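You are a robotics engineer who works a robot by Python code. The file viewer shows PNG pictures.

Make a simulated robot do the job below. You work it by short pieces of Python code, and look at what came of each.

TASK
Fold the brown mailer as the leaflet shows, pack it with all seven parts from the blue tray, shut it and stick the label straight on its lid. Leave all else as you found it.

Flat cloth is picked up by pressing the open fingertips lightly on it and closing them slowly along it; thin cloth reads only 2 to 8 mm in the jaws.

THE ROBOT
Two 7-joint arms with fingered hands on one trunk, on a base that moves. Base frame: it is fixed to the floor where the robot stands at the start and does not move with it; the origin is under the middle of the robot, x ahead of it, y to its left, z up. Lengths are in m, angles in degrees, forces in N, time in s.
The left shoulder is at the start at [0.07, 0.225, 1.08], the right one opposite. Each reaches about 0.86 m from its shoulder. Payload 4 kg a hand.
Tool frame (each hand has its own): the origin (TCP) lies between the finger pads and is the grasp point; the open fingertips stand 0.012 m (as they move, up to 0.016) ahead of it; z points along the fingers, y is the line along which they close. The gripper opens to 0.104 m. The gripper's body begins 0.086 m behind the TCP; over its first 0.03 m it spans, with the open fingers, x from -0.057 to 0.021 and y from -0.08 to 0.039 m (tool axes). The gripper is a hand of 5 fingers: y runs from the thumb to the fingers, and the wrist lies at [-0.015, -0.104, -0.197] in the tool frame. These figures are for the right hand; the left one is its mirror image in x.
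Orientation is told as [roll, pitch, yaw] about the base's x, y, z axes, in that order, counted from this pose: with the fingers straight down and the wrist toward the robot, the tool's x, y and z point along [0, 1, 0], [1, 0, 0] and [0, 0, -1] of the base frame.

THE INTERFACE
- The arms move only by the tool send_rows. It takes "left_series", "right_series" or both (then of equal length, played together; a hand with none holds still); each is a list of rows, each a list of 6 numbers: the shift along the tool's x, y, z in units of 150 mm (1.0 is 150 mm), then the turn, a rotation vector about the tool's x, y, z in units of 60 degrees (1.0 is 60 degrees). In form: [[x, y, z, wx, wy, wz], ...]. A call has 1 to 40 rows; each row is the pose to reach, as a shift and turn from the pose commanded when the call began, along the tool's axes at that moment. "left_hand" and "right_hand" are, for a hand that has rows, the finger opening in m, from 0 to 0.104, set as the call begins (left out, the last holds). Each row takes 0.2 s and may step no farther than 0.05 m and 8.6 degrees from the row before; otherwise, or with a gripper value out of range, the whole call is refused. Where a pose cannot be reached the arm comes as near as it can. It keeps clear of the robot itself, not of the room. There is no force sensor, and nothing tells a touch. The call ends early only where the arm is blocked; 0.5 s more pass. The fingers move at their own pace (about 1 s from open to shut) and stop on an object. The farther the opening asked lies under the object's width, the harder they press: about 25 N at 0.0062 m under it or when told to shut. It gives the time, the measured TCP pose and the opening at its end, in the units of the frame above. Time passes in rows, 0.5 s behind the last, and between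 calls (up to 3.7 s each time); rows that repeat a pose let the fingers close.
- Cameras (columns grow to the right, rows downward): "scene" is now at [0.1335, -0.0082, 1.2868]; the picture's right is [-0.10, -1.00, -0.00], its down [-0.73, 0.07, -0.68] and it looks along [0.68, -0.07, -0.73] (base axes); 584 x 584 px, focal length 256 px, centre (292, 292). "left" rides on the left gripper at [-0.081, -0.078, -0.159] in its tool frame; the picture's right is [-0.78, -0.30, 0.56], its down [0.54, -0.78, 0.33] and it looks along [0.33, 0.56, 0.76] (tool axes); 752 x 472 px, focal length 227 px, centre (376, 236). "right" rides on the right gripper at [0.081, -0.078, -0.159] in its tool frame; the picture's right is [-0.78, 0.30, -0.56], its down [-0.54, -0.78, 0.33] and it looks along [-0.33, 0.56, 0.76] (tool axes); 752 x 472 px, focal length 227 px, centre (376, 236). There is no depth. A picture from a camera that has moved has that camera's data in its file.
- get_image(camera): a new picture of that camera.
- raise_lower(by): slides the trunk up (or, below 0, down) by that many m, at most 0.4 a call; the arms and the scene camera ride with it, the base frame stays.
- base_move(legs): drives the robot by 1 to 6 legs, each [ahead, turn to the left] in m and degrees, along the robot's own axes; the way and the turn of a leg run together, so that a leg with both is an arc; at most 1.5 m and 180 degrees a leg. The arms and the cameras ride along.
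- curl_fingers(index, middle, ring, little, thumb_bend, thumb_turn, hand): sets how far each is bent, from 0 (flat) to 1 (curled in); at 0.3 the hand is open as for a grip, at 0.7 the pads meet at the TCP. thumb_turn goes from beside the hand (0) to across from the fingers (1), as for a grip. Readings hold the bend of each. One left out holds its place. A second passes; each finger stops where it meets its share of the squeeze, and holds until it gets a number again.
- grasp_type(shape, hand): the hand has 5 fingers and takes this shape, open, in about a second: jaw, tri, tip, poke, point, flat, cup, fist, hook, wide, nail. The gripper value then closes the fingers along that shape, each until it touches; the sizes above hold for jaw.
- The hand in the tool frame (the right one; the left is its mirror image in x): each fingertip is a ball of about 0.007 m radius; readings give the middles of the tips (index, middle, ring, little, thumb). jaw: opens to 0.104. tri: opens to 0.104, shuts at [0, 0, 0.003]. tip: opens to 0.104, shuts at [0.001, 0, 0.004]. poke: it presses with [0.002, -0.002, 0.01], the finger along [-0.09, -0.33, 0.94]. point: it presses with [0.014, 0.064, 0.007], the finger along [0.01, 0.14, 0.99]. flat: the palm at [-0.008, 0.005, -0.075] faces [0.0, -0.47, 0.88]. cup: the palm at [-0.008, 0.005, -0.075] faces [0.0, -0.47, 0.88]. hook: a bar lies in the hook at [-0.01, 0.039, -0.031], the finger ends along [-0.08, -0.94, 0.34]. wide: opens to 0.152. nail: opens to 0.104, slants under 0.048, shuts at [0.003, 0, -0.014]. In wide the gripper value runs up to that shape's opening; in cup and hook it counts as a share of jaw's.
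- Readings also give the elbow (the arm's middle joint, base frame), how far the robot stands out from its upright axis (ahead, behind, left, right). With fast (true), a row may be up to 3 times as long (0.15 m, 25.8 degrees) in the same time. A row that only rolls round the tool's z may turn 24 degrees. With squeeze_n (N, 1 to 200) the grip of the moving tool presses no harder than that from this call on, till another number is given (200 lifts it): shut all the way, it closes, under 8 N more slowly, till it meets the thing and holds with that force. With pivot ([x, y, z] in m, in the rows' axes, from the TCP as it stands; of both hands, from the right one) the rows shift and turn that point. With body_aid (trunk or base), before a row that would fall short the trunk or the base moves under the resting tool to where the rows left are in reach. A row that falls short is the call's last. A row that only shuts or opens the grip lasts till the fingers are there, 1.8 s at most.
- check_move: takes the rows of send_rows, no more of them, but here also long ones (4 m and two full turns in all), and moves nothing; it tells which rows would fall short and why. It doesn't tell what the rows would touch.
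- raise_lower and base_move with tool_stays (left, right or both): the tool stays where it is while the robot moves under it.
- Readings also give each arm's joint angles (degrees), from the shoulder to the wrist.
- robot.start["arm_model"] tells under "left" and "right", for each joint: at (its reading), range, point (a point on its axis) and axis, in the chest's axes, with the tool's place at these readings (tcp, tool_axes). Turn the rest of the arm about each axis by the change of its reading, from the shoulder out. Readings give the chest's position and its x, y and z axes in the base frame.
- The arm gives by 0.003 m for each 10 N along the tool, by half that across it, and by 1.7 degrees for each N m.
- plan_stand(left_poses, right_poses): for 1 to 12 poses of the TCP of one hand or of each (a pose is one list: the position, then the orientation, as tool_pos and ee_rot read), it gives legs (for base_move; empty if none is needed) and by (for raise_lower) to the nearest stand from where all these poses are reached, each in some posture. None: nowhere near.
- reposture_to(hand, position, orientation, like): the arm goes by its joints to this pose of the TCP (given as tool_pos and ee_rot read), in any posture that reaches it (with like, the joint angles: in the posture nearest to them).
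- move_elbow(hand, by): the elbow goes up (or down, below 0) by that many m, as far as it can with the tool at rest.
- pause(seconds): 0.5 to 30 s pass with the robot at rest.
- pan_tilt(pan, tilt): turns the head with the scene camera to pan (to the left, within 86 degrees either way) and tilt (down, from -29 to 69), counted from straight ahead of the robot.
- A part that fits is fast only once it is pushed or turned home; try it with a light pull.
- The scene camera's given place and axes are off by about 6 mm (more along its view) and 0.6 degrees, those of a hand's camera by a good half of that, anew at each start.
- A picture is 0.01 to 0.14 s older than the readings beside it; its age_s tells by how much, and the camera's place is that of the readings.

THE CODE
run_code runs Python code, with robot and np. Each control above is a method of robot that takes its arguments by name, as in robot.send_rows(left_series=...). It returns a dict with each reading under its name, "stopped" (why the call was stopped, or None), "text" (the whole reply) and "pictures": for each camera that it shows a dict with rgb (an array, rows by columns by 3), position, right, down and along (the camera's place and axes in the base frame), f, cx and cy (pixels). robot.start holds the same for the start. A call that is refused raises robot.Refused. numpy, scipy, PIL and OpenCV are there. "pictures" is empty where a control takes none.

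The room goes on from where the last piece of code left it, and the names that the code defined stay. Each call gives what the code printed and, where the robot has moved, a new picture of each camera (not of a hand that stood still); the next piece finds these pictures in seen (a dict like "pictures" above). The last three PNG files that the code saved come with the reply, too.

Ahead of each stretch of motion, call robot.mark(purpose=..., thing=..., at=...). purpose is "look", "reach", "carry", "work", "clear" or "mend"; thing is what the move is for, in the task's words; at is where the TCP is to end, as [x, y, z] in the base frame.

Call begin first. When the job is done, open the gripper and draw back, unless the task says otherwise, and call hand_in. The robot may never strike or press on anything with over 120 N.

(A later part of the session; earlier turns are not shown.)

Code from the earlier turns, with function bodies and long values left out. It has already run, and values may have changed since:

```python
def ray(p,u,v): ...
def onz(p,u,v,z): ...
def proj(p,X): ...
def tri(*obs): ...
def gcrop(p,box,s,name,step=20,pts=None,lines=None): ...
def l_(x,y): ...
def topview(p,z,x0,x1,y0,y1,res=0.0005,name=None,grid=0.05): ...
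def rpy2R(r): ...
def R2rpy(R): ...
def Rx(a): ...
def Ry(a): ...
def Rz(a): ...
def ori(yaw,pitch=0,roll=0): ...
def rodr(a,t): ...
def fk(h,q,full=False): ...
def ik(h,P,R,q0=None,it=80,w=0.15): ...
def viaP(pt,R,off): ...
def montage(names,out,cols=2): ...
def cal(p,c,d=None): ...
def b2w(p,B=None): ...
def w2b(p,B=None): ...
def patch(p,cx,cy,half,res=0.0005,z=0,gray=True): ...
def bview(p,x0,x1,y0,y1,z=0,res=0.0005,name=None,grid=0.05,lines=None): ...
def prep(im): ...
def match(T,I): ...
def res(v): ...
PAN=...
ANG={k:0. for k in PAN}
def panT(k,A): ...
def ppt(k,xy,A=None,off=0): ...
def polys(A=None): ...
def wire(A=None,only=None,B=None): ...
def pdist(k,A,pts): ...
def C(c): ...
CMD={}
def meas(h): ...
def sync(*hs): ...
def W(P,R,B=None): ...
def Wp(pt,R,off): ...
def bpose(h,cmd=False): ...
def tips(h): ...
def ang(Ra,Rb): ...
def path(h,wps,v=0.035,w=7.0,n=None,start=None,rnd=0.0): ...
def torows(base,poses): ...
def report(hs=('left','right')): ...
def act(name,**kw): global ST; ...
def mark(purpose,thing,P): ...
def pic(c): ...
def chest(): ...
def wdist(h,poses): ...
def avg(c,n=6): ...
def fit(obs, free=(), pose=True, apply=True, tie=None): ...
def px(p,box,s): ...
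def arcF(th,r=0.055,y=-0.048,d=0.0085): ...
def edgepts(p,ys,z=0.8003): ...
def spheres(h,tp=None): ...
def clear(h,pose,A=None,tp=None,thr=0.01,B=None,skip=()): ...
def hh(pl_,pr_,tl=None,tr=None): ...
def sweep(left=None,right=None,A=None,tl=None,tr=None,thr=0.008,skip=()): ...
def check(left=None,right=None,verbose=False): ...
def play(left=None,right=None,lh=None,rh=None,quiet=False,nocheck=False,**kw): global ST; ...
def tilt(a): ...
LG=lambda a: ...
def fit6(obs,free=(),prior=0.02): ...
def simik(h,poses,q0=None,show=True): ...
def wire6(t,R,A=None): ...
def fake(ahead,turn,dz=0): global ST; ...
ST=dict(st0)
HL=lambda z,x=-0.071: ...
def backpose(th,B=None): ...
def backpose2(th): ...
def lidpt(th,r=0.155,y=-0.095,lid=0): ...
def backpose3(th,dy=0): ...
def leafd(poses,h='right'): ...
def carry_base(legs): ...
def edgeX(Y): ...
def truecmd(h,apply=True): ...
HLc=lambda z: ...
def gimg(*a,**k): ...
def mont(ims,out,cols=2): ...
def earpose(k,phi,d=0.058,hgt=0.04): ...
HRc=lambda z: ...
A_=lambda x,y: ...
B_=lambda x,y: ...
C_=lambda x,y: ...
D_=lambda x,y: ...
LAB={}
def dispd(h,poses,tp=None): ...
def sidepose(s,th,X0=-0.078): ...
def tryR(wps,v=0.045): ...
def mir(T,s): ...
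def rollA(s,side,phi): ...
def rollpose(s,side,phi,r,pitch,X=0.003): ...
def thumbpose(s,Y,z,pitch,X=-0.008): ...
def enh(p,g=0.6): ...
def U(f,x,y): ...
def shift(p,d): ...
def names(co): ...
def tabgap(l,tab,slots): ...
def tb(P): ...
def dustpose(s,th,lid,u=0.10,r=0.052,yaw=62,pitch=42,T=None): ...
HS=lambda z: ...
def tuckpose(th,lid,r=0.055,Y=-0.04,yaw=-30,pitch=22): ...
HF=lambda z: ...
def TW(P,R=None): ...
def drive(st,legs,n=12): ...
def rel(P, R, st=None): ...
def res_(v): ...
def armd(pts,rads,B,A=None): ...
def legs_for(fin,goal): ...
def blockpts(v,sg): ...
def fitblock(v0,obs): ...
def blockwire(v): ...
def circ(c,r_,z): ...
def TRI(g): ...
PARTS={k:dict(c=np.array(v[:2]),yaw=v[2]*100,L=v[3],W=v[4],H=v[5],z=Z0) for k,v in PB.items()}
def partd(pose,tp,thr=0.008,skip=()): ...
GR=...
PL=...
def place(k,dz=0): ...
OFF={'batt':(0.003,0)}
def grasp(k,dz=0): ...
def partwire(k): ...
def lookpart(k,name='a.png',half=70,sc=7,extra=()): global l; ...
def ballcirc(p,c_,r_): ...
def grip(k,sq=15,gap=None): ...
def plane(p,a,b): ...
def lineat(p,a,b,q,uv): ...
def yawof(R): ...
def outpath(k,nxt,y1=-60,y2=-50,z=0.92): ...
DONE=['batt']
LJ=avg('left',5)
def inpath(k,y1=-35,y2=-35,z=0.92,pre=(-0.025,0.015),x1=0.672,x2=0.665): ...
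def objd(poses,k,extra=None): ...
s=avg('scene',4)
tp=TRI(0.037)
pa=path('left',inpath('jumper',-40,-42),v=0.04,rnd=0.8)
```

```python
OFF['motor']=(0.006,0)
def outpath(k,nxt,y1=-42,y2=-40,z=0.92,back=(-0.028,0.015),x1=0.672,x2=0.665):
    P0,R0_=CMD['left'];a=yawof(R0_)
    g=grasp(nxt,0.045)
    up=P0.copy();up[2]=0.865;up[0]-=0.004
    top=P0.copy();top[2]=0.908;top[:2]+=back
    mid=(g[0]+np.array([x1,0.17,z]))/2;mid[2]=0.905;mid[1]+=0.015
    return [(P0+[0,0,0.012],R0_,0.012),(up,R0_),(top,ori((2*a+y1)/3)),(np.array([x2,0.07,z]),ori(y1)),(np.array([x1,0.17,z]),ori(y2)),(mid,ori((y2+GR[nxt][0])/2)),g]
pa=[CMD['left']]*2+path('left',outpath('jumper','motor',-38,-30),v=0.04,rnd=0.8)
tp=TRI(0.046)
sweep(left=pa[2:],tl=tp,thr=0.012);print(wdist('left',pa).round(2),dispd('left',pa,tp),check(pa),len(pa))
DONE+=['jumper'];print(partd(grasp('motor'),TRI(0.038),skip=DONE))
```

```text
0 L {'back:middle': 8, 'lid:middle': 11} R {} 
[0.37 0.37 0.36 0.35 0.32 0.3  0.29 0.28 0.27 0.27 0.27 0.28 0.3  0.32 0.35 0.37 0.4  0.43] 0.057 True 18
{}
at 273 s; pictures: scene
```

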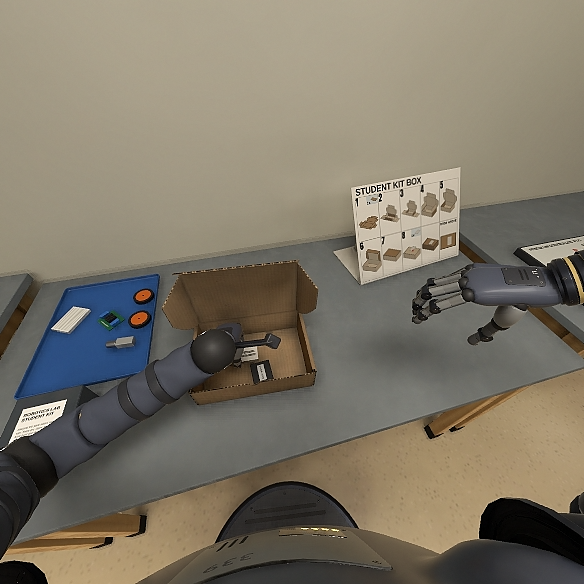

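```python
mark('clear','jumper wire pack',pa[4][0])
play(left=pa[:5],lh=0.047,quiet=True)
mark('reach','gear motor',grasp('motor')[0])
play(left=pa[5:],lh=0.040)
f=lookpart('motor',half=80,sc=6)
```

```text
t 277.9 rows 13
left box [0.1078 0.3384 0.0608] err mm [ 1.1  1.6 -1.2] deg 0.6 gap 0.0409 q [28.4, 67.0, -38.2, 103.8, 46.5, -57.5, 39.7]
at 278 s; pictures: scene, left, a.png
```

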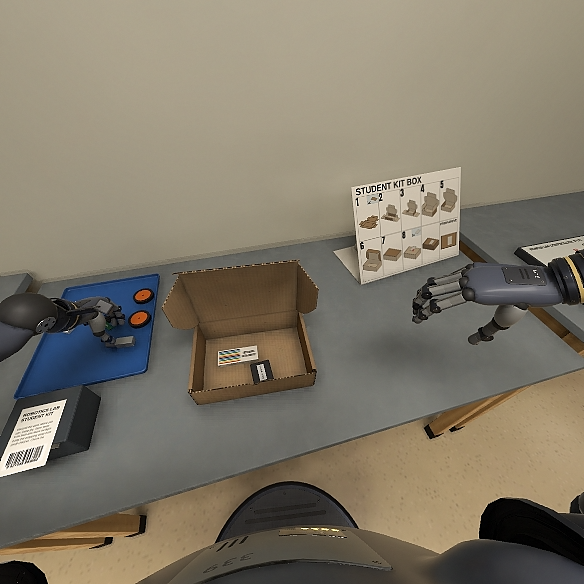

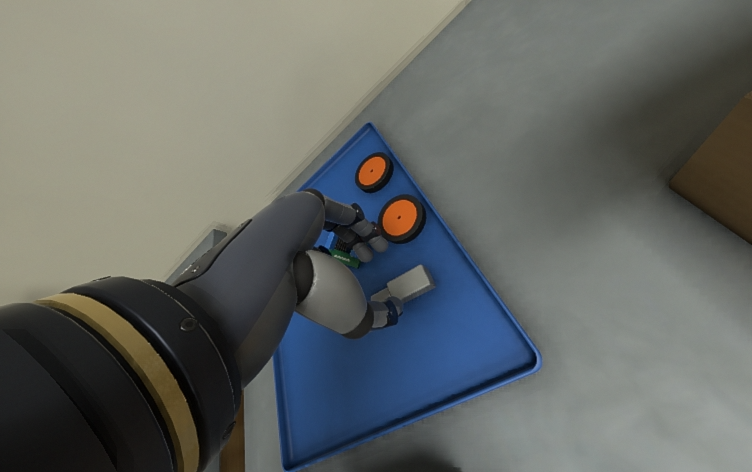

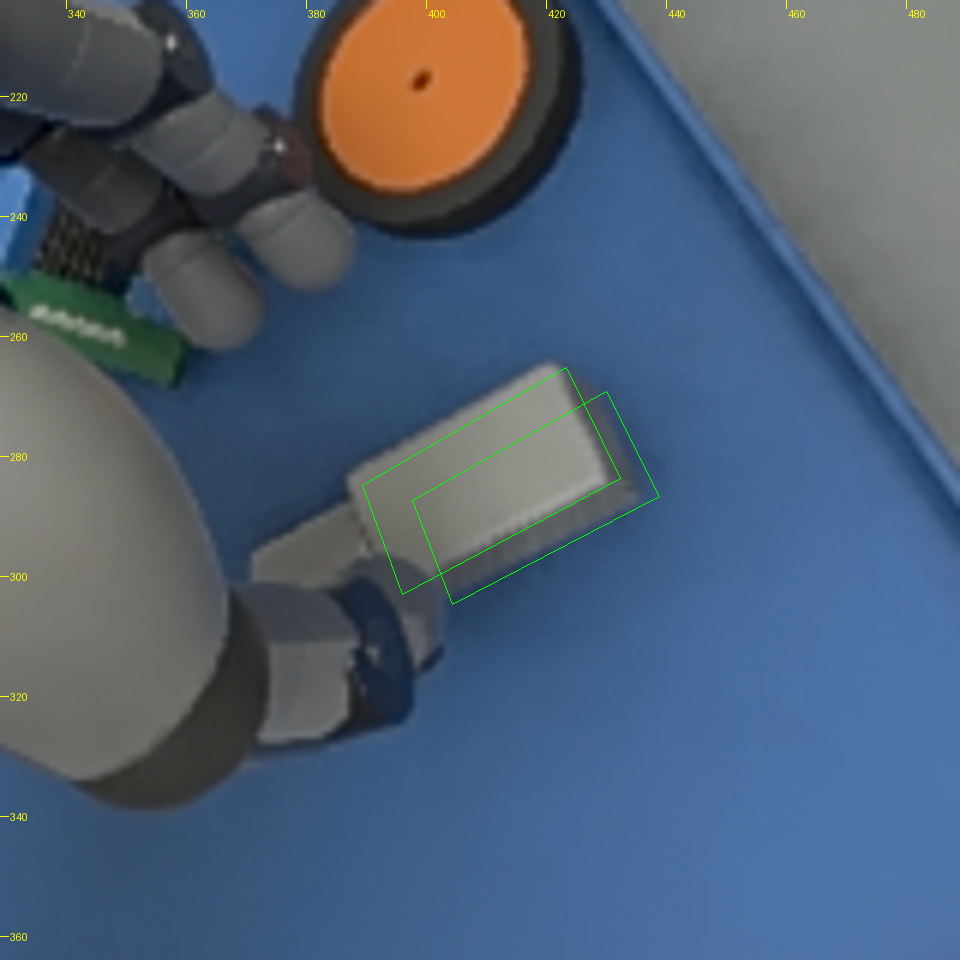

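```python
LM=avg('left',5)
grip('motor',sq=14)
f=lookpart('motor',half=80,sc=6)
s=avg('scene',4)
bview(enh(s,0.7),-0.11,0.11,-0.15,0.15,z=0.014,res=0.0003,name='b.png',grid=0.02)
```

```text
at grasp [ 0.4 -0.3  1.1]
t 280.3 rows 1
left box [0.1069 0.3365 0.0184] err mm [ 0.2 -0.4  1.4] deg 0.3 gap 0.0178 q [25.0, 64.2, -39.7, 100.3, 41.9, -52.7, 40.5]
gap 0.0178 [[-0.009, 0.0141, 0.0037], [0.0095, 0.0163, 0.004], [0.0249, -0.0071, -0.0567], [0.0372, -0.0088, -0.0628], [0.0005, -0.0167, 0.0027]]
at 280 s; pictures: scene, left, a.png, b.png
```

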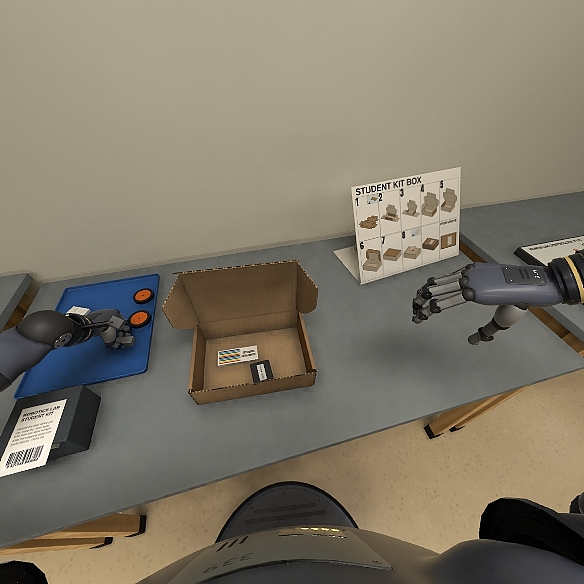

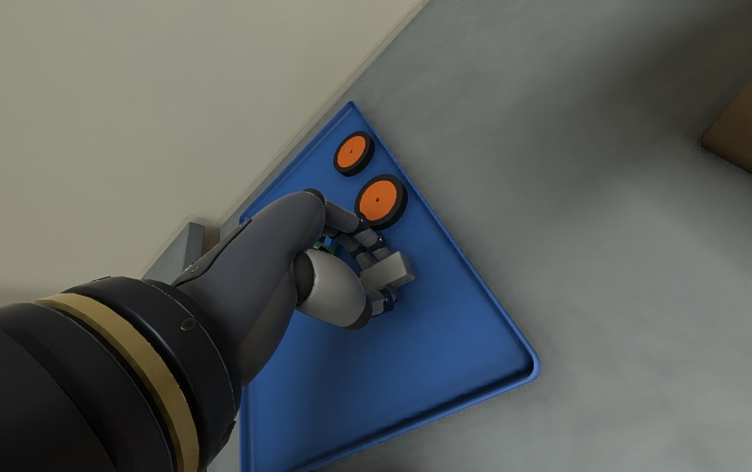

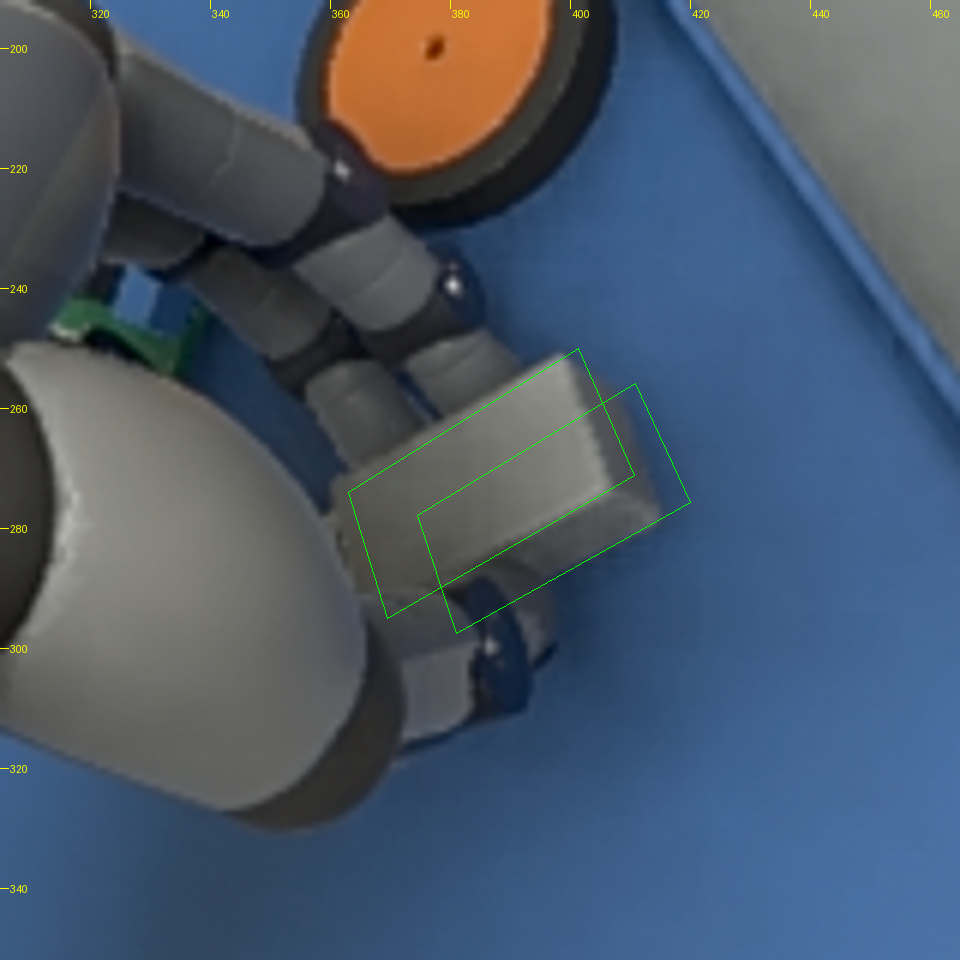

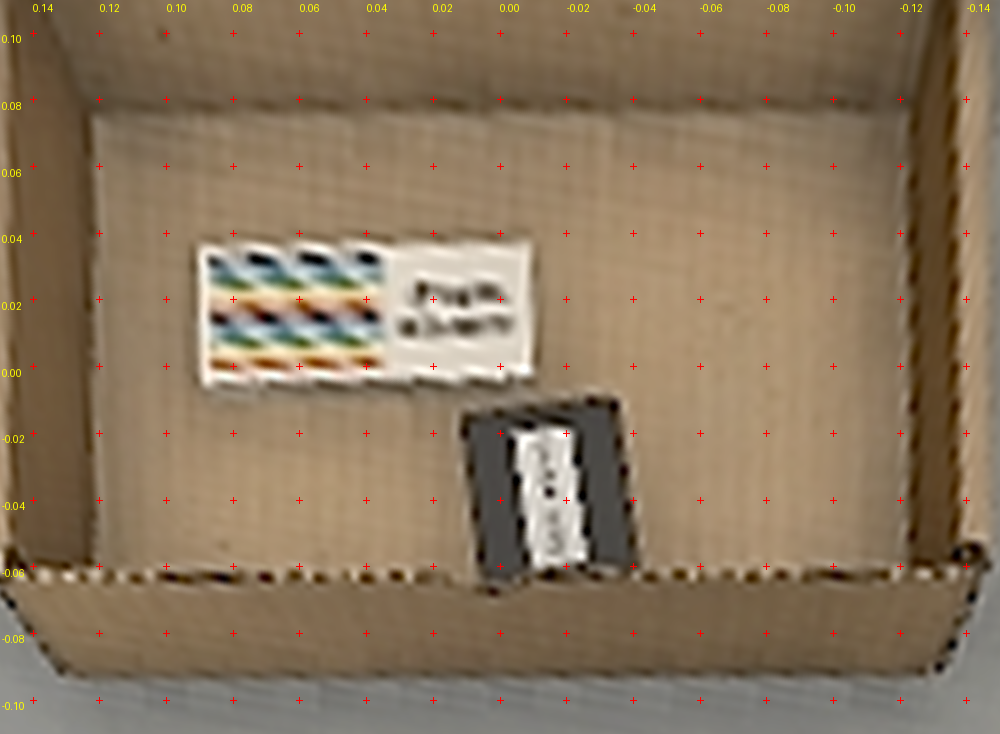

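```python
PL['motor']=(0.017,0.04,0.0115,0)
pa=path('left',inpath('motor',-30,-38),v=0.04,rnd=0.8);tp=TRI(0.018)
sweep(left=pa[:-1],tl=tp,thr=0.012);print(wdist('left',pa).round(2),min(objd(pa,'motor')),dispd('left',pa,tp))
mark('carry','gear motor',pa[-1][0])
play(left=pa)
```

```text
[0.43 0.41 0.38 0.35 0.33 0.3  0.29 0.27 0.27 0.27 0.27 0.28 0.29 0.31 0.33 0.35 0.36 0.36] (21, 'innerL') 0.07
t 284.4 rows 18
left box [0.0186 0.0381 0.0291] err mm [ 1.6 -1.9  1.3] deg 0.3 gap 0.0159 q [31.6, 28.7, -57.2, 117.7, 9.4, -92.3, 64.8]
at 284 s; pictures: scene, left
```

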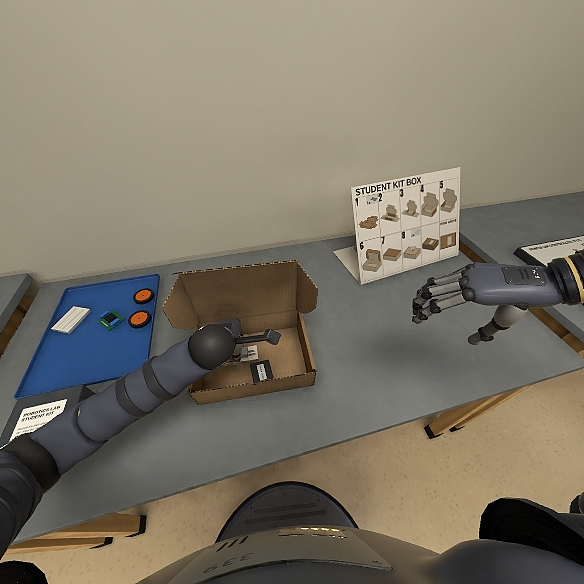

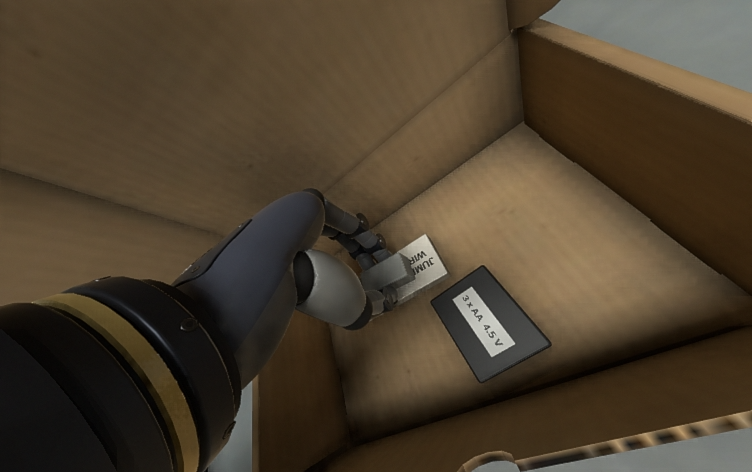

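```python
DONE+=['motor']
pa=[CMD['left']]*2+path('left',outpath('motor','bread',-38,-35),v=0.04,rnd=0.8)
pb=pa+[grasp('bread',0.02),grasp('bread')]
print(wdist('left',pb).round(3),check(pb,verbose=True))
_=simik('left',pb[::3]+pb[-1:])
print(partd(grasp('bread'),TRI(0.098),skip=DONE))
for nm,p in (('LJ',LJ),('LM',LM)):
    print(nm,[proj(p,np.array(q)).round(0).tolist() for q in partwire('bread')[0][:4]])
print(tb(np.r_[PARTS['bread']['c'],0.8]),[tb(np.array(q)).round(3) for q in partwire('bread')[0][:4]])
print([ (j['at'],j['range']) for j in robot.start['arm_model']['left']['joints']] if 'joints' in robot.start['arm_model']['left'] else robot.start['arm_model']['left'].keys())
```

```text
CHECK ['every row is in reach']
[0.365 0.365 0.356 0.337 0.315 0.297 0.284 0.274 0.268 0.27  0.276 0.29  0.315 0.347 0.38  0.414 0.448 0.483 0.518 0.554 0.59  0.626 0.632 0.638] True
[ 32.  29. -58. 118.   9. -93.  65.] err 0 margin 22 elbow [-0.2   0.34  0.15]
[ 36.  31. -57. 124.  15. -98.  64.] err 0 margin 17 elbow [-0.18  0.34  0.17]
[ 38.  46. -53. 135.  33. -86.  49.] err 0 margin 9 elbow [-0.2   0.42  0.21]
[ 35.  66. -48. 138.  54. -63.  26.] err 0 margin 6 elbow [-0.26  0.49  0.28]
[ 29.  86. -44. 128.  71. -44.  11.] err 0 margin 16 elbow [-0.32  0.53  0.37]
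[ 31.  82. -42. 107.  86. -45. -10.] err 0 margin 37 elbow [-0.31  0.53  0.36]
[ 38.  70. -40.  79.  90. -53. -27.] err 0 margin 62 elbow [-0.26  0.5   0.31]
[ 58.  50. -39.  32.  87. -60. -51.] err 0 margin 30 elbow [-0.16  0.43  0.29]
[ 59.  44. -37.  20.  88. -57. -61.] err 0 margin 18 elbow [-0.14  0.41  0.28]
{'bread:index': 6.6}
LJ [[320.0, 227.0], [347.0, 207.0], [360.0, 257.0], [328.0, 276.0]]
LM [[283.0, 249.0], [306.0, 244.0], [297.0, 299.0], [274.0, 301.0]]
[ 0.9671  0.3097 -0.0003] [array([1.016, 0.316, 0.012]), array([0.991, 0.267, 0.012]), array([0.918, 0.304, 0.012]), array([0.943, 0.352, 0.012])]
dict_keys(['at', 'range', 'point', 'axis', 'slides', 'tcp', 'tool_axes'])
at 284 s; pictures: scene
```

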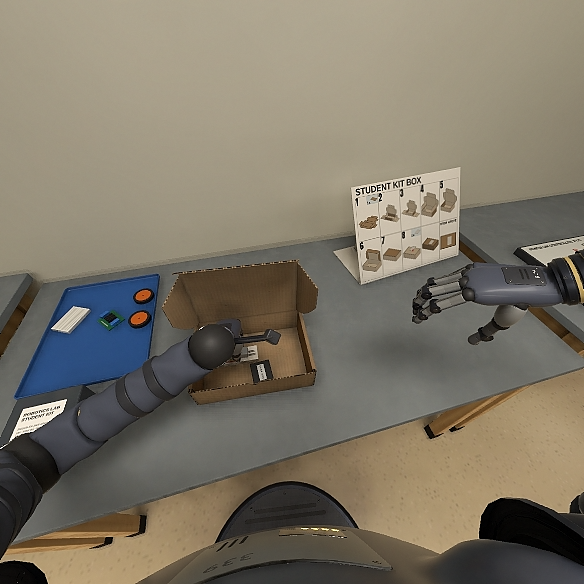

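```python
TILT={'bread':(-1,3),'wheelA':(-1,1.5),'wheelB':(-1,1.5)}
def grasp(k,dz=0):
    g=GR[k];R=ori(g[0],*TILT.get(k,(0,0)));o=OFF.get(k,(0,0));return np.r_[PARTS[k]['c'],PARTS[k]['z']+g[3]+dz]+ori(g[0])@np.array([o[0],o[1],0]),R
def place(k,dz=0): x,y,z,a=PL[k];return W((x,y,0.0023+z+GR[k][3]+dz),ori(a,*TILT.get(k,(0,0))))
GR['bread']=(-16.6,0.082,0.098,0.0098)
g=grasp('bread');print(wdist('left',[g]),(TRI(0.085)[[0,1,4]]*[1,1,1]@g[1].T+g[0]).round(4))
pa=[CMD['left']]*2+path('left',outpath('motor','bread',-38,-35),v=0.04,rnd=0.8)
print(check(pa+[grasp('bread')]),len(pa))
sweep(left=pa[:8],tl=TRI(0.034),thr=0.012);sweep(left=pa[8:],tl=TRI(0.1),thr=0.012);print(dispd('left',pa,TRI(0.1)))
```

```text
[0.6308] [[0.9438 0.4513 0.8078]
 [0.9486 0.4673 0.8084]
 [0.8509 0.4877 0.811 ]]
True 22
0 L {'back:middle': 10} R {} 
1 L {'back:middle': 10} R {} 
2 L {'back:middle': 12, 'lid:middle': 12} R {} 
0.029
at 284 s; pictures: scene
```

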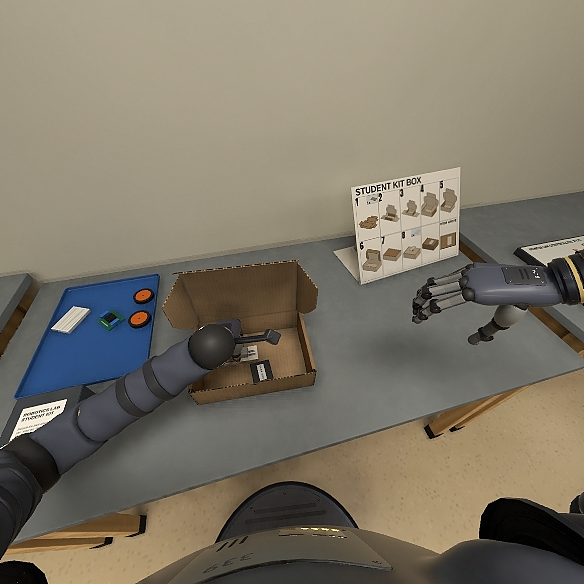

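```python
TILT={'bread':(1,1.5),'wheelA':(1,1),'wheelB':(1,1)}
g=grasp('bread');print(wdist('left',[g]),(TRI(0.085)[[0,1,4]]@g[1].T+g[0]).round(4))
pa=[CMD['left']]*2+path('left',outpath('motor','bread',-38,-35),v=0.04,rnd=0.8)
mark('clear','gear motor',pa[4][0])
play(left=pa[:7],lh=0.034,quiet=True)
mark('reach','breadboard',grasp('bread')[0])
play(left=pa[7:],lh=0.100)
f=lookpart('bread',half=80,sc=6);print(ST['left_fingertips'])
```

```text
[0.6324] [[0.9439 0.4512 0.8098]
 [0.9487 0.4672 0.8099]
 [0.8509 0.4875 0.8092]]
t 291.1 rows 15
left box [0.2125 0.5063 0.0599] err mm [-1.7  0.5  2.1] deg 0.4 gap 0.0959 q [54.3, 50.8, -35.0, 36.7, 84.0, -59.0, -49.9]
[[-0.0076, 0.0569, 0.0026], [0.0079, 0.0569, 0.0042], [0.0255, -0.007, -0.0549], [0.0365, -0.0094, -0.0623], [0.0002, -0.0583, 0.0016]]
at 291 s; pictures: scene, left, a.png
```

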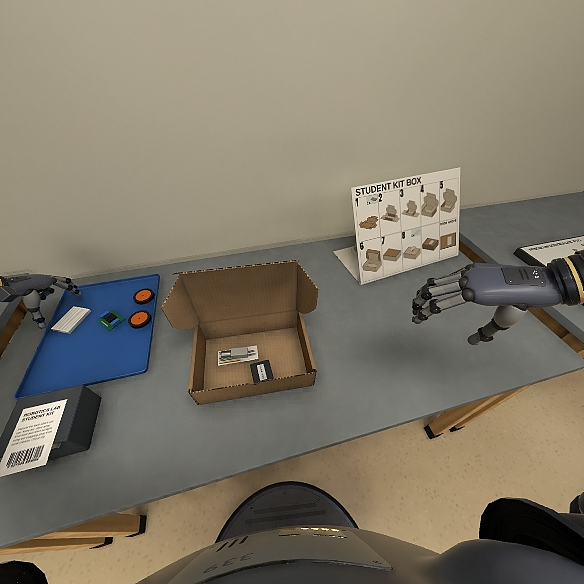

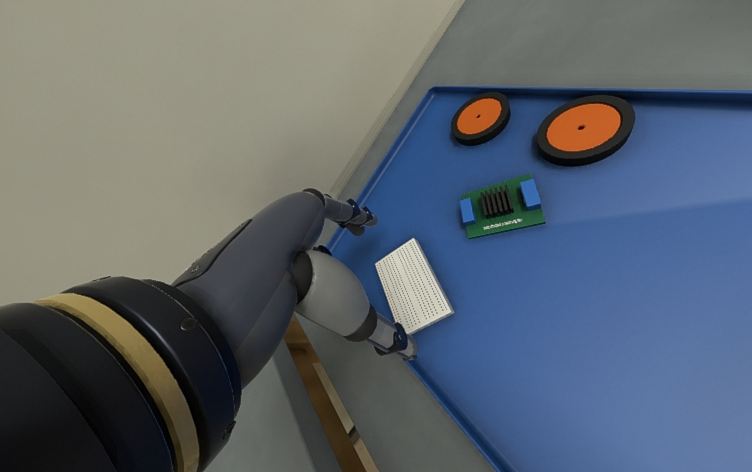

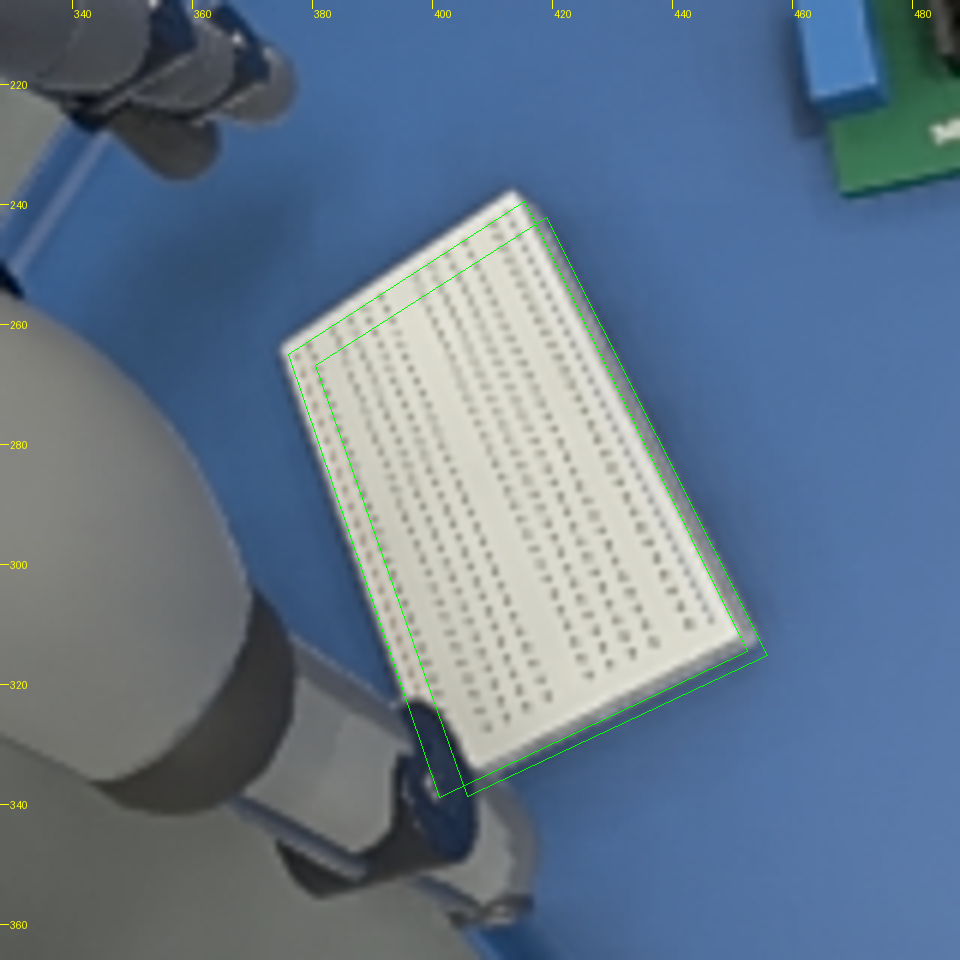

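```python
LB=avg('left',6)
GR['bread']=(-16.6,0.082,0.098,0.0088);OFF['bread']=(0,0.001)
grip('bread',sq=12)
f=lookpart('bread',half=80,sc=6);print(meas('left')[0])
```

```text
at grasp [-0.2  2.5  2.1]
t 292.9 rows 1
left box [0.2144 0.5078 0.0157] err mm [-0.7  2.3  3.9] deg 0.4 gap 0.0798 q [55.1, 45.4, -33.4, 25.2, 84.8, -55.8, -59.0]
gap 0.0798 [[-0.0074, 0.0463, 0.0045], [0.0085, 0.0485, 0.004], [0.0255, -0.007, -0.0549], [0.0365, -0.0094, -0.0623], [0.0004, -0.0498, 0.0029]]
[0.8987 0.4749 0.816 ]
at 293 s; pictures: scene, left, a.png
```

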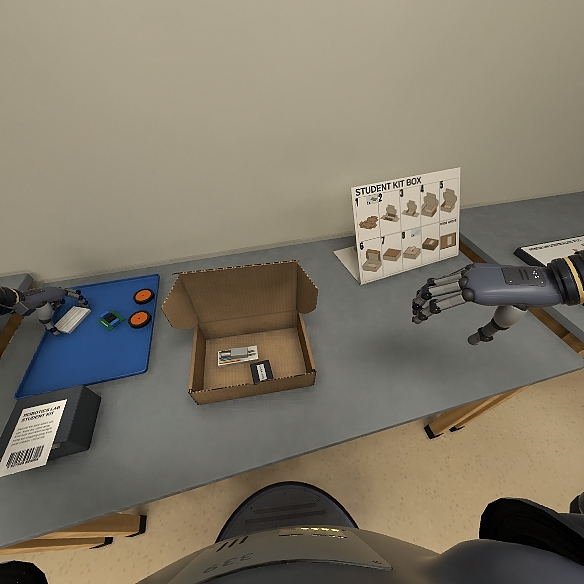

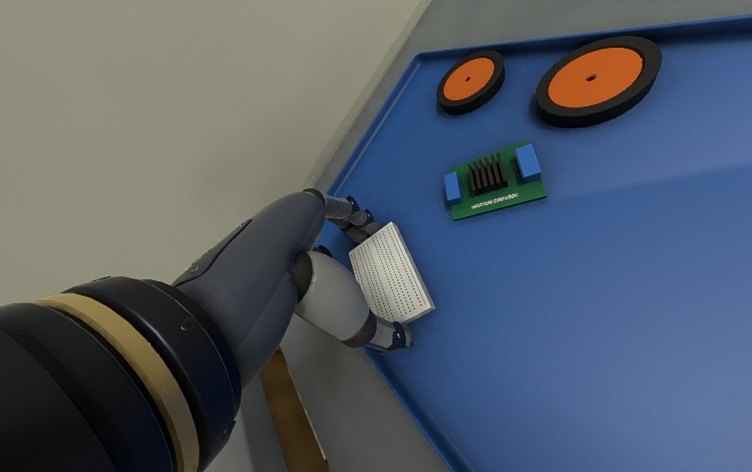

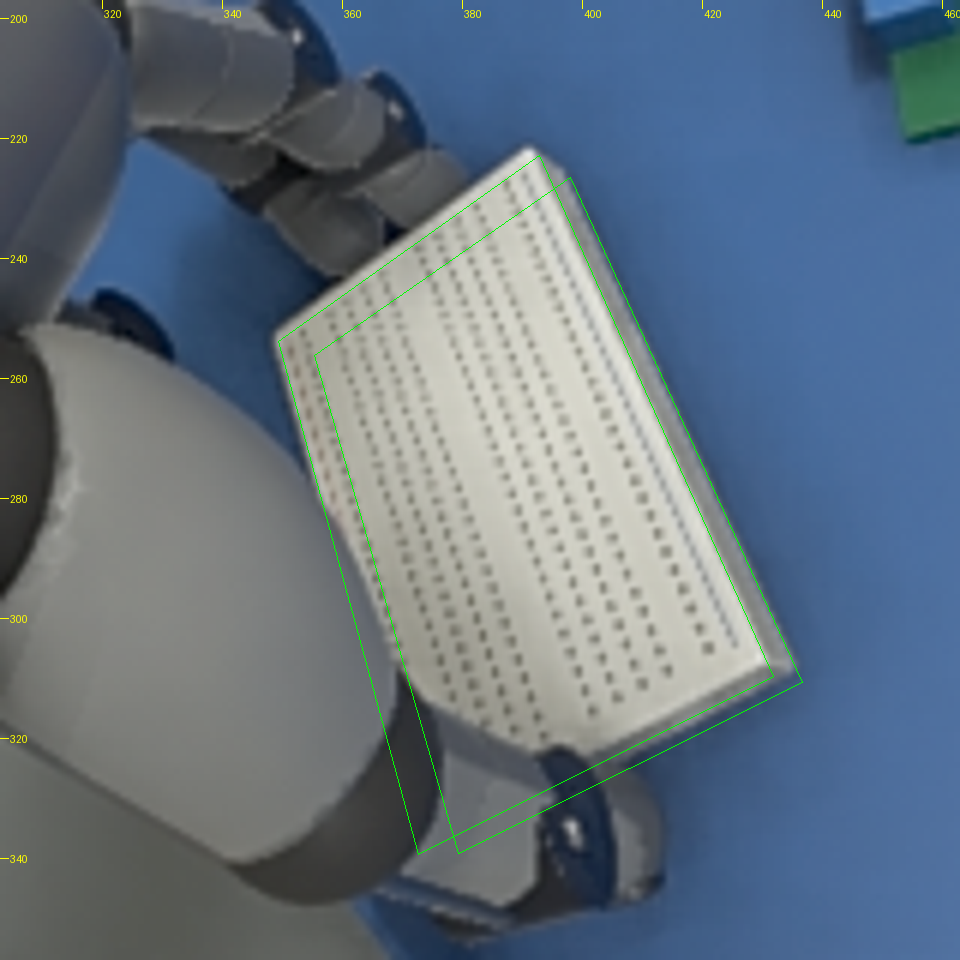

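```python
GR['bread']=(-16.6,0.082,0.098,0.0112)
def inpath(k,y1=-35,y2=-35,z=0.92,pre=(-0.025,0.015),x1=0.672,x2=0.665,y3=None):
    P0,R0_=CMD['left'];a=yawof(R0_);b=PL[k][3];t=TILT.get(k,(0,0))
    mid=(P0+np.array([x1,0.17,z]))/2;mid[2]=0.908;mid[1]+=0.01
    top=place(k,0)[0];top[2]=0.912;top[:2]+=pre
    return [(P0+[0,0,0.022],R0_,0.016),(mid,ori((a+y1)/2,*t)),(np.array([x1,0.17,z]),ori(y1,*t)),(np.array([x2,0.07,z]),ori(y2,*t)),(top,ori(y3 if y3 is not None else (y2+3*(b+5))/4,*t)),place(k,0.06),place(k,0.014),place(k,0.0)+(0.012,)]
pa=path('left',inpath('bread',-38,-38,pre=(-0.02,0.015)),v=0.04,rnd=0.8);tp=TRI(0.082)
sweep(left=pa[:-1],tl=tp,thr=0.014);print(wdist('left',pa).round(2),objd(pa,'bread'),dispd('left',pa,tp),check(pa))
print(clear('left',pa[-1],tp=TRI(0.094),thr=0.015))
_=simik('left',pa[::3]+pa[-1:])
```

```text
[0.63 0.61 0.57 0.54 0.5  0.47 0.44 0.41 0.37 0.34 0.31 0.29 0.27 0.26 0.26 0.27 0.29 0.32 0.35 0.38 0.4  0.42 0.42] [(202, 'disp'), (187, 'disp'), (160, 'disp'), (133, 'disp'), (106, 'disp'), (80, 'disp'), (56, 'disp'), (42, 'disp'), (42, 'disp'), (48, 'disp'), (62, 'dustL'), (38, 'sideL'), (26, 'stripL'), (25, 'stripL'), (24, 'stripL'), (25, 'front'), (25, 'front'), (26, 'front'), (28, 'front'), (24, 'innerR'), (21, 'innerR'), (20, 'innerR'), (20, 'innerR')] 0.036 True
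{'floor:thumb_tip': 0, 'floor:index_tip': 1, 'floor:middle_tip': 1, 'table:thumb_tip': 2, 'table:index_tip': 3, 'table:middle_tip': 3, 'floor:index': 9, 'floor:middle': 10, 'floor:thumb': 11, 'table:index': 11, 'table:middle': 12, 'table:thumb': 13}
[ 53.  48. -33.  32.  84. -56. -54.] err 0 margin 30 elbow [-0.16  0.43  0.27]
[ 34.  64. -31.  73.  85. -55. -31.] err 0 margin 60 elbow [-0.25  0.49  0.28]
[ 22.  78. -29. 101.  86. -49. -16.] err 0 margin 43 elbow [-0.3   0.52  0.33]
[ 16.  85. -30. 123.  76. -43.   1.] err 0 margin 21 elbow [-0.32  0.53  0.36]
[ 21.  70. -33. 137.  57. -60.  19.] err 0 margin 7 elbow [-0.29  0.51  0.29]
[ 33.  40. -49. 137.  31. -89.  41.] err 0 margin 7 elbow [-0.2   0.39  0.18]
[  41.   14.  -62.  121.   11. -107.   60.] err 0 margin 8 elbow [-0.15  0.25  0.16]
[  36.    9.  -67.  107.    0. -101.   70.] err 0 margin 14 elbow [-0.17  0.22  0.14]
[ 35.  10. -68. 105.  -1. -99.  70.] err 0 margin 16 elbow [-0.18  0.23  0.13]
at 293 s; pictures: scene
```

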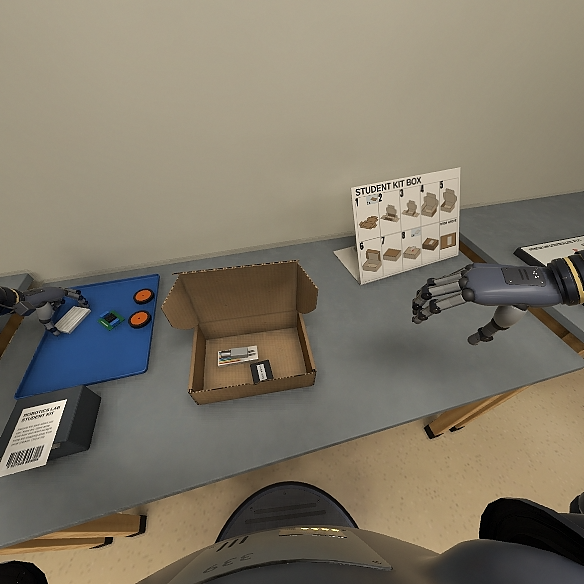

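```python
def carry(k,pa,name,gmin):
    mark('carry',name,pa[-1][0])
    play(left=pa[:2],quiet=True);g=ST['left_finger_gap'];print('gap after lift',g)
    if g<gmin: print('LOST');return False
    play(left=pa[2:]);return True
carry('bread',pa,'breadboard',0.074)
```

```text
gap after lift 0.0764
t 298.6 rows 21
left box [-0.0029 -0.078   0.0152] err mm [ 0.1 -0.   1.7] deg 0.2 gap 0.076 q [34.9, 9.6, -67.5, 105.1, -0.3, -98.5, 70.3]
at 299 s; pictures: scene, left
```

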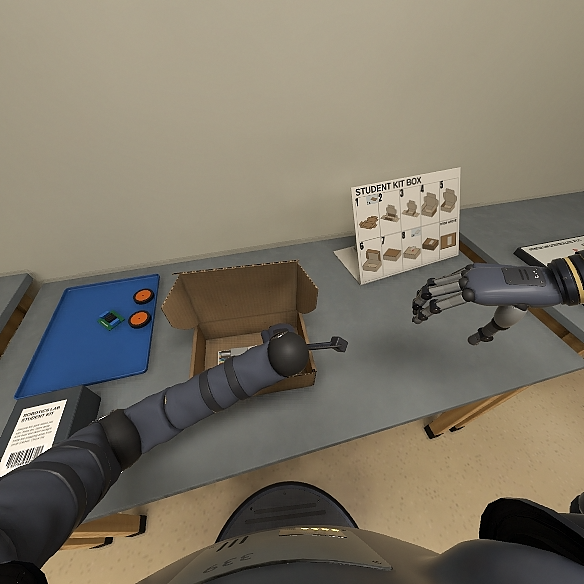

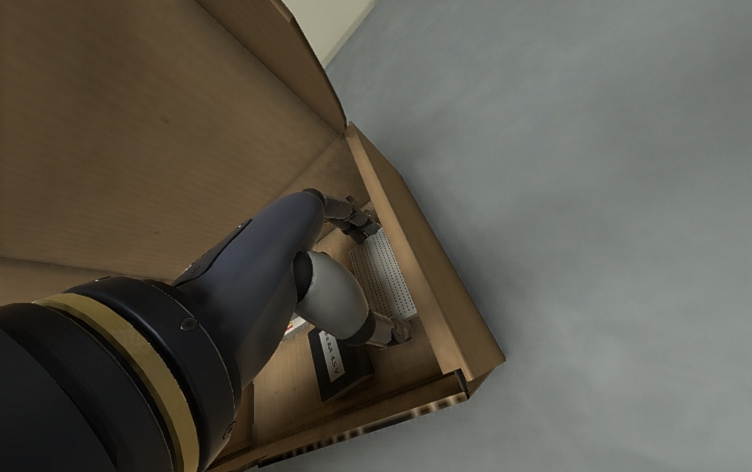

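```python
DONE+=['bread']
s=avg('scene',5)
gcrop(enh(LB,0.7),(440,80,650,250),5,'a.png',step=10)
gcrop(enh(s,0.7),(90,280,165,340),14,'b.png',step=5)
gcrop(enh(LJ,0.7),(368,150,432,212),14,'c.png',step=5)
```

```text
at 299 s; pictures: a.png, b.png, c.png
```

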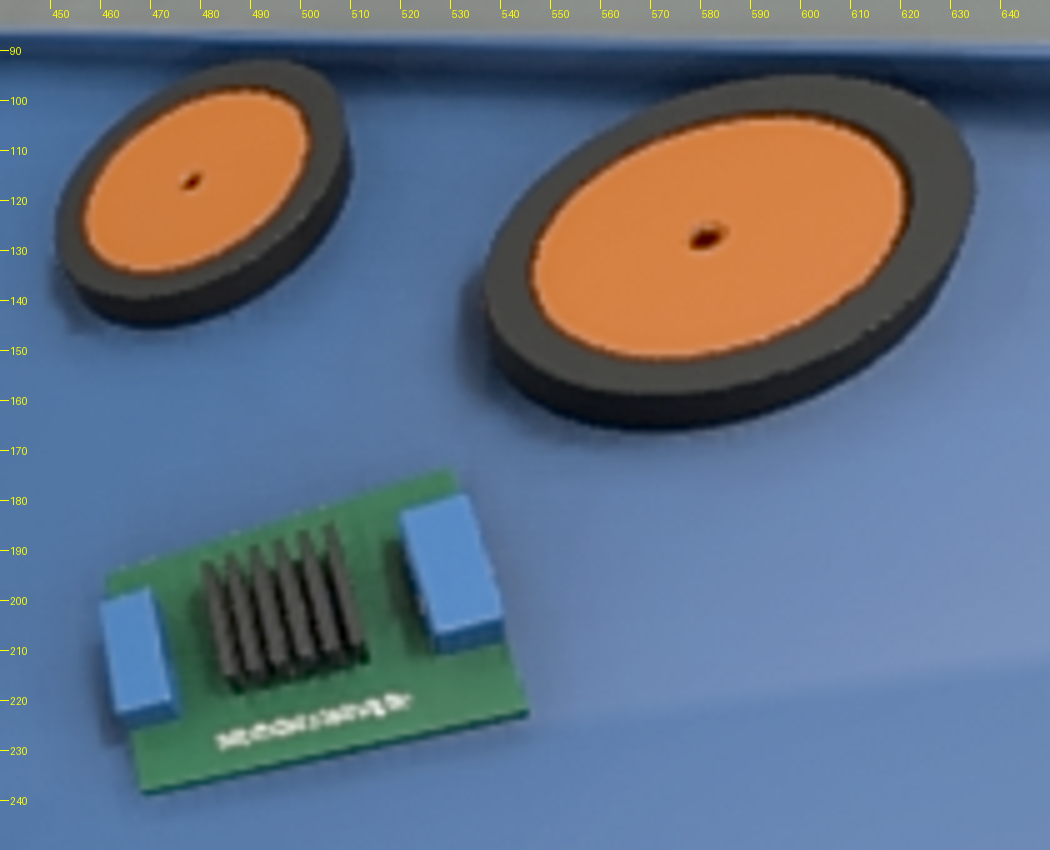

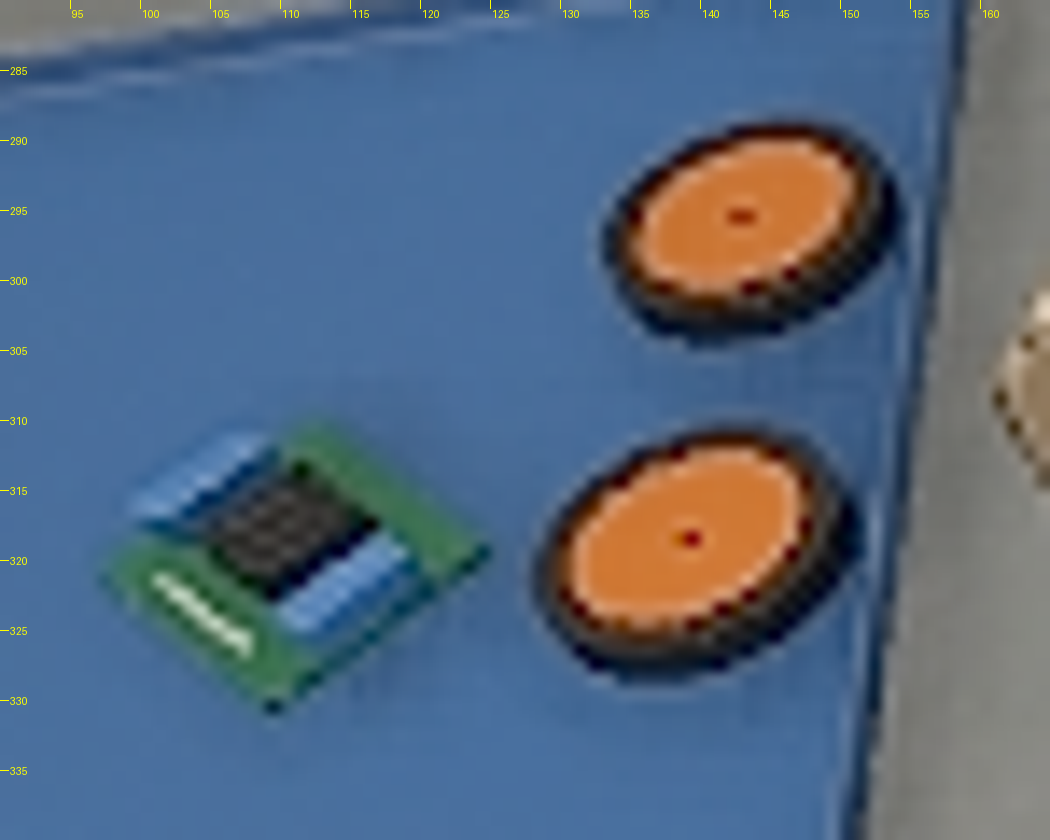

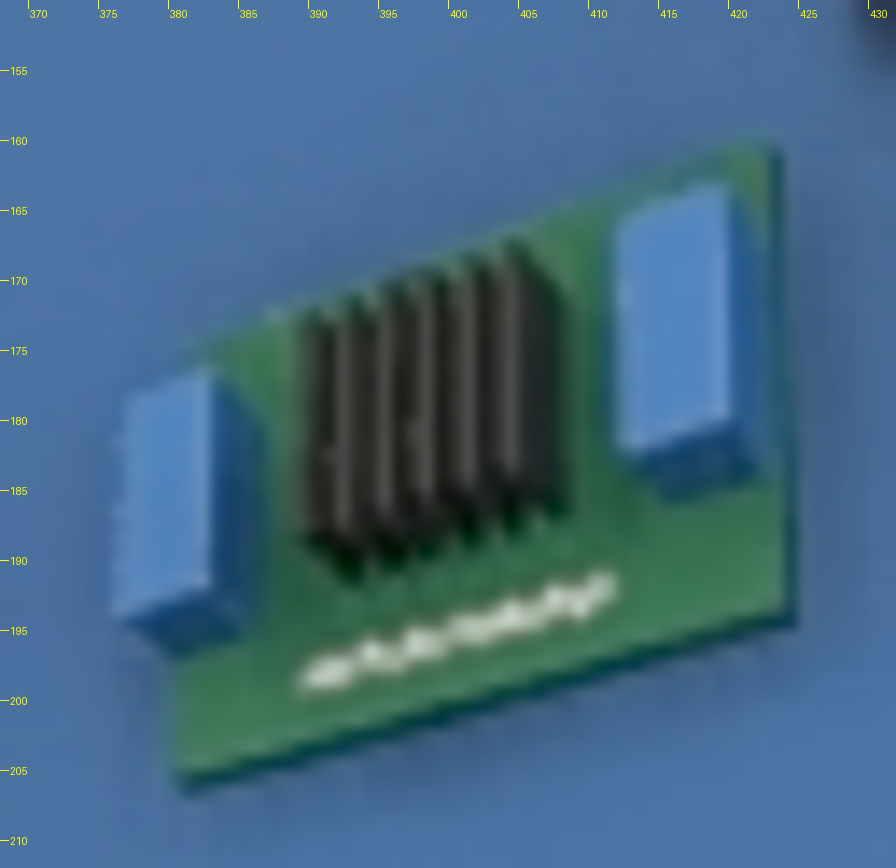

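```python
print('A',tri((LJ,452.2,128.2),(LM,399.3,217.3),(LB,581.3,127.4),(s,139.1,318.4)))
print('B',tri((LJ,399.7,115.3),(LB,478.3,116.2),(s,142.9,295.4)))
D={}
for n,a,b,c in (('pcb nl',(424,193.7),(545.5,222),(109.3,330)),('pcb nr',(423,160),(530.5,173.5),(124.7,319)),('pcb fl',(380.3,205.5),(468,238),(97,320.5)),('pcb fr',(379.8,175.5),(461,195),(112.5,309.7)),
   ('termN a',(420,180),(540.3,203),(111.5,325.3)),('termN b',(420,163),(533.5,178.7),(119.3,319.3)),('termN c',(412.2,182.3),(526.7,206.7),(109.3,323.7)),('termN d',(412.2,165.3),(520,182.3),(117,318)),
   ('termF a',(376.2,194.3),(463,222.5),(98.7,316.3)),('termF b',(377,178.3),(460,200.3),(106.5,310.5)),('termF c',(383,191.8),(473.7,220),(101.3,317.5)),
   ('sink nl',(404.8,183.7),(511,209),(109,322)),('sink nr',(404.8,167.3),(506,184.5),(116.3,316.5)),('sink fl',(389.7,188.3),(484.5,215.5),(104,318.3)),('sink fr',(390,172.3),(480.5,192.3),(111.3,313))):
    X,e=tri((LJ,*a),(LB,*b),(s,*c));D[n]=X;print(n,X.round(4),e,((X-[0.8873,0.36,0.8043])@Rz(52.2)).round(4))
for p,uv in ((LB,[(537,140),(635,117),(600,94.5),(572,158.5)]),):
    print([np.linalg.norm(onz(p,*q,0.815)[:2]-onz(p,581.3,127.4,0.8135)[:2]).round(4) for q in uv])
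```

```text
A (array([0.884 , 0.2789, 0.8156]), [0.0005, 0.0012, 0.001, 0.0021])
B (array([0.9725, 0.2951, 0.8165]), [0.0007, 0.0014, 0.0016])
pcb nl [0.8542 0.3531 0.8067] [0.0005, 0.0008, 0.0007] [-0.0257  0.0219  0.0024]
pcb nr [0.8904 0.3239 0.8078] [0.0007, 0.0015, 0.0015] [-0.0267 -0.0246  0.0035]
pcb fl [0.8904 0.4    0.8079] [0.0009, 0.0012, 0.0012] [0.0335 0.0221 0.0036]
pcb fr [0.9273 0.3718 0.8091] [0.0007, 0.001, 0.0013] [ 0.0338 -0.0244  0.0048]
termN a [0.8637 0.3457 0.8168] [0.0006, 0.0014, 0.0017] [-0.0258  0.0099  0.0125]
termN b [0.8815 0.331  0.8178] [0.0007, 0.001, 0.0009] [-0.0265 -0.0132  0.0135]
termN c [0.869  0.3533 0.8176] [0.0007, 0.0012, 0.0016] [-0.0165  0.0103  0.0133]
termN d [0.8868 0.3387 0.8187] [0.0008, 0.0014, 0.0016] [-0.0171 -0.0127  0.0144]
termF a [0.8985 0.3931 0.8184] [0.0007, 0.0021, 0.0024] [0.033  0.0114 0.0141]
termF b [0.9164 0.3782 0.82  ] [0.0008, 0.0017, 0.0016] [ 0.0322 -0.0118  0.0157]
termF c [0.8941 0.3851 0.8168] [0.001, 0.0015, 0.0018] [0.024  0.01   0.0125]
sink nl [0.8785 0.3597 0.814 ] [0.0011, 0.001, 0.0019] [-0.0056  0.0068  0.0097]
sink nr [0.8954 0.345  0.8164] [0.0007, 0.0017, 0.0022] [-0.0069 -0.0156  0.0121]
sink fl [0.8902 0.3764 0.8165] [0.0011, 0.0013, 0.0014] [0.0147 0.0078 0.0122]
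sink fr [0.907  0.3618 0.8187] [0.001, 0.0017, 0.0018] [ 0.0136 -0.0145  0.0144]
[np.float64(0.0294), np.float64(0.0288), np.float64(0.0293), np.float64(0.0296)]
at 299 s; pictures: none, as the robot has not moved
```

```python
PARTS['wheelA'].update(c=np.array([0.8838,0.2787]),L=0.058,W=0.058,z=0.8043);PARTS['wheelB'].update(c=np.array([0.9722,0.2949]),L=0.058,W=0.058,z=0.8043)
PARTS['driver'].update(c=np.array([0.8903,0.362]),z=0.8043)
GR['wheelA']=(0,0.058,0.074,0.0105);GR['wheelB']=(-2,0.058,0.074,0.0105)
for k in ('wheelA','wheelB'): print(partd(grasp(k),TRI(0.074),thr=0.012,skip=DONE+['wheelA']*(k=='wheelB')),wdist('left',[grasp(k)]))
pa=[CMD['left']]*2+path('left',outpath('bread','wheelA',-38,-32,back=(-0.02,0.015)),v=0.04,rnd=0.8)
sweep(left=pa[2:8],tl=TRI(0.094),thr=0.012);sweep(left=pa[8:],tl=TRI(0.085),thr=0.015);print(wdist('left',pa).round(2),check(pa),len(pa))
print(robot.start['arm_model']['left']['range'])
```

```text
{'wheelA:thumb_tip': 7.9, 'wheelB:middle': 5.8} [0.5037]
{'wheelB:thumb_tip': 7.9, 'rim:index_tip': 11.3} [0.5884]
4 L {'dustL:middle': 12} R {} 
[0.42 0.42 0.41 0.4  0.38 0.35 0.32 0.3  0.28 0.27 0.27 0.27 0.28 0.3  0.33 0.36 0.39 0.42 0.46 0.49] True 20
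[[-66.0, 170.0], [-23.0, 147.0], [-147.0, 147.0], [2.0, 144.0], [-164.0, 164.0], [-115.0, 115.0], [-172.0, 172.0]]
at 299 s; pictures: scene
```

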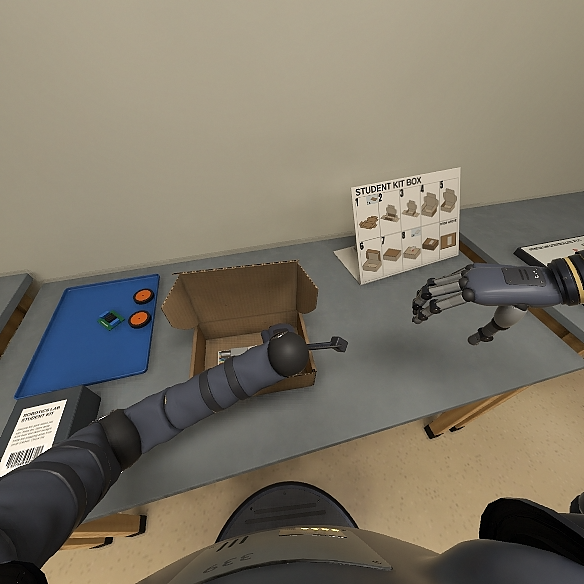

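```python
mark('clear','breadboard',pa[4][0])
play(left=pa[:5],lh=0.092,quiet=True)
mark('reach','wheel',grasp('wheelA')[0])
play(left=pa[5:],lh=0.073)
f=lookpart('wheelA',half=80,sc=6)
s=avg('scene',4)
bview(enh(s,0.7),-0.11,0.11,-0.15,0.15,z=0.012,res=0.0003,name='b.png',grid=0.02)
```

```text
t 305.0 rows 15
left box [0.1834 0.3156 0.0597] err mm [0.9 1.9 0.2] deg 0.3 gap 0.0752 q [37.7, 52.5, -37.8, 87.6, 46.4, -59.1, 22.4]
at 305 s; pictures: scene, left, a.png, b.png
```

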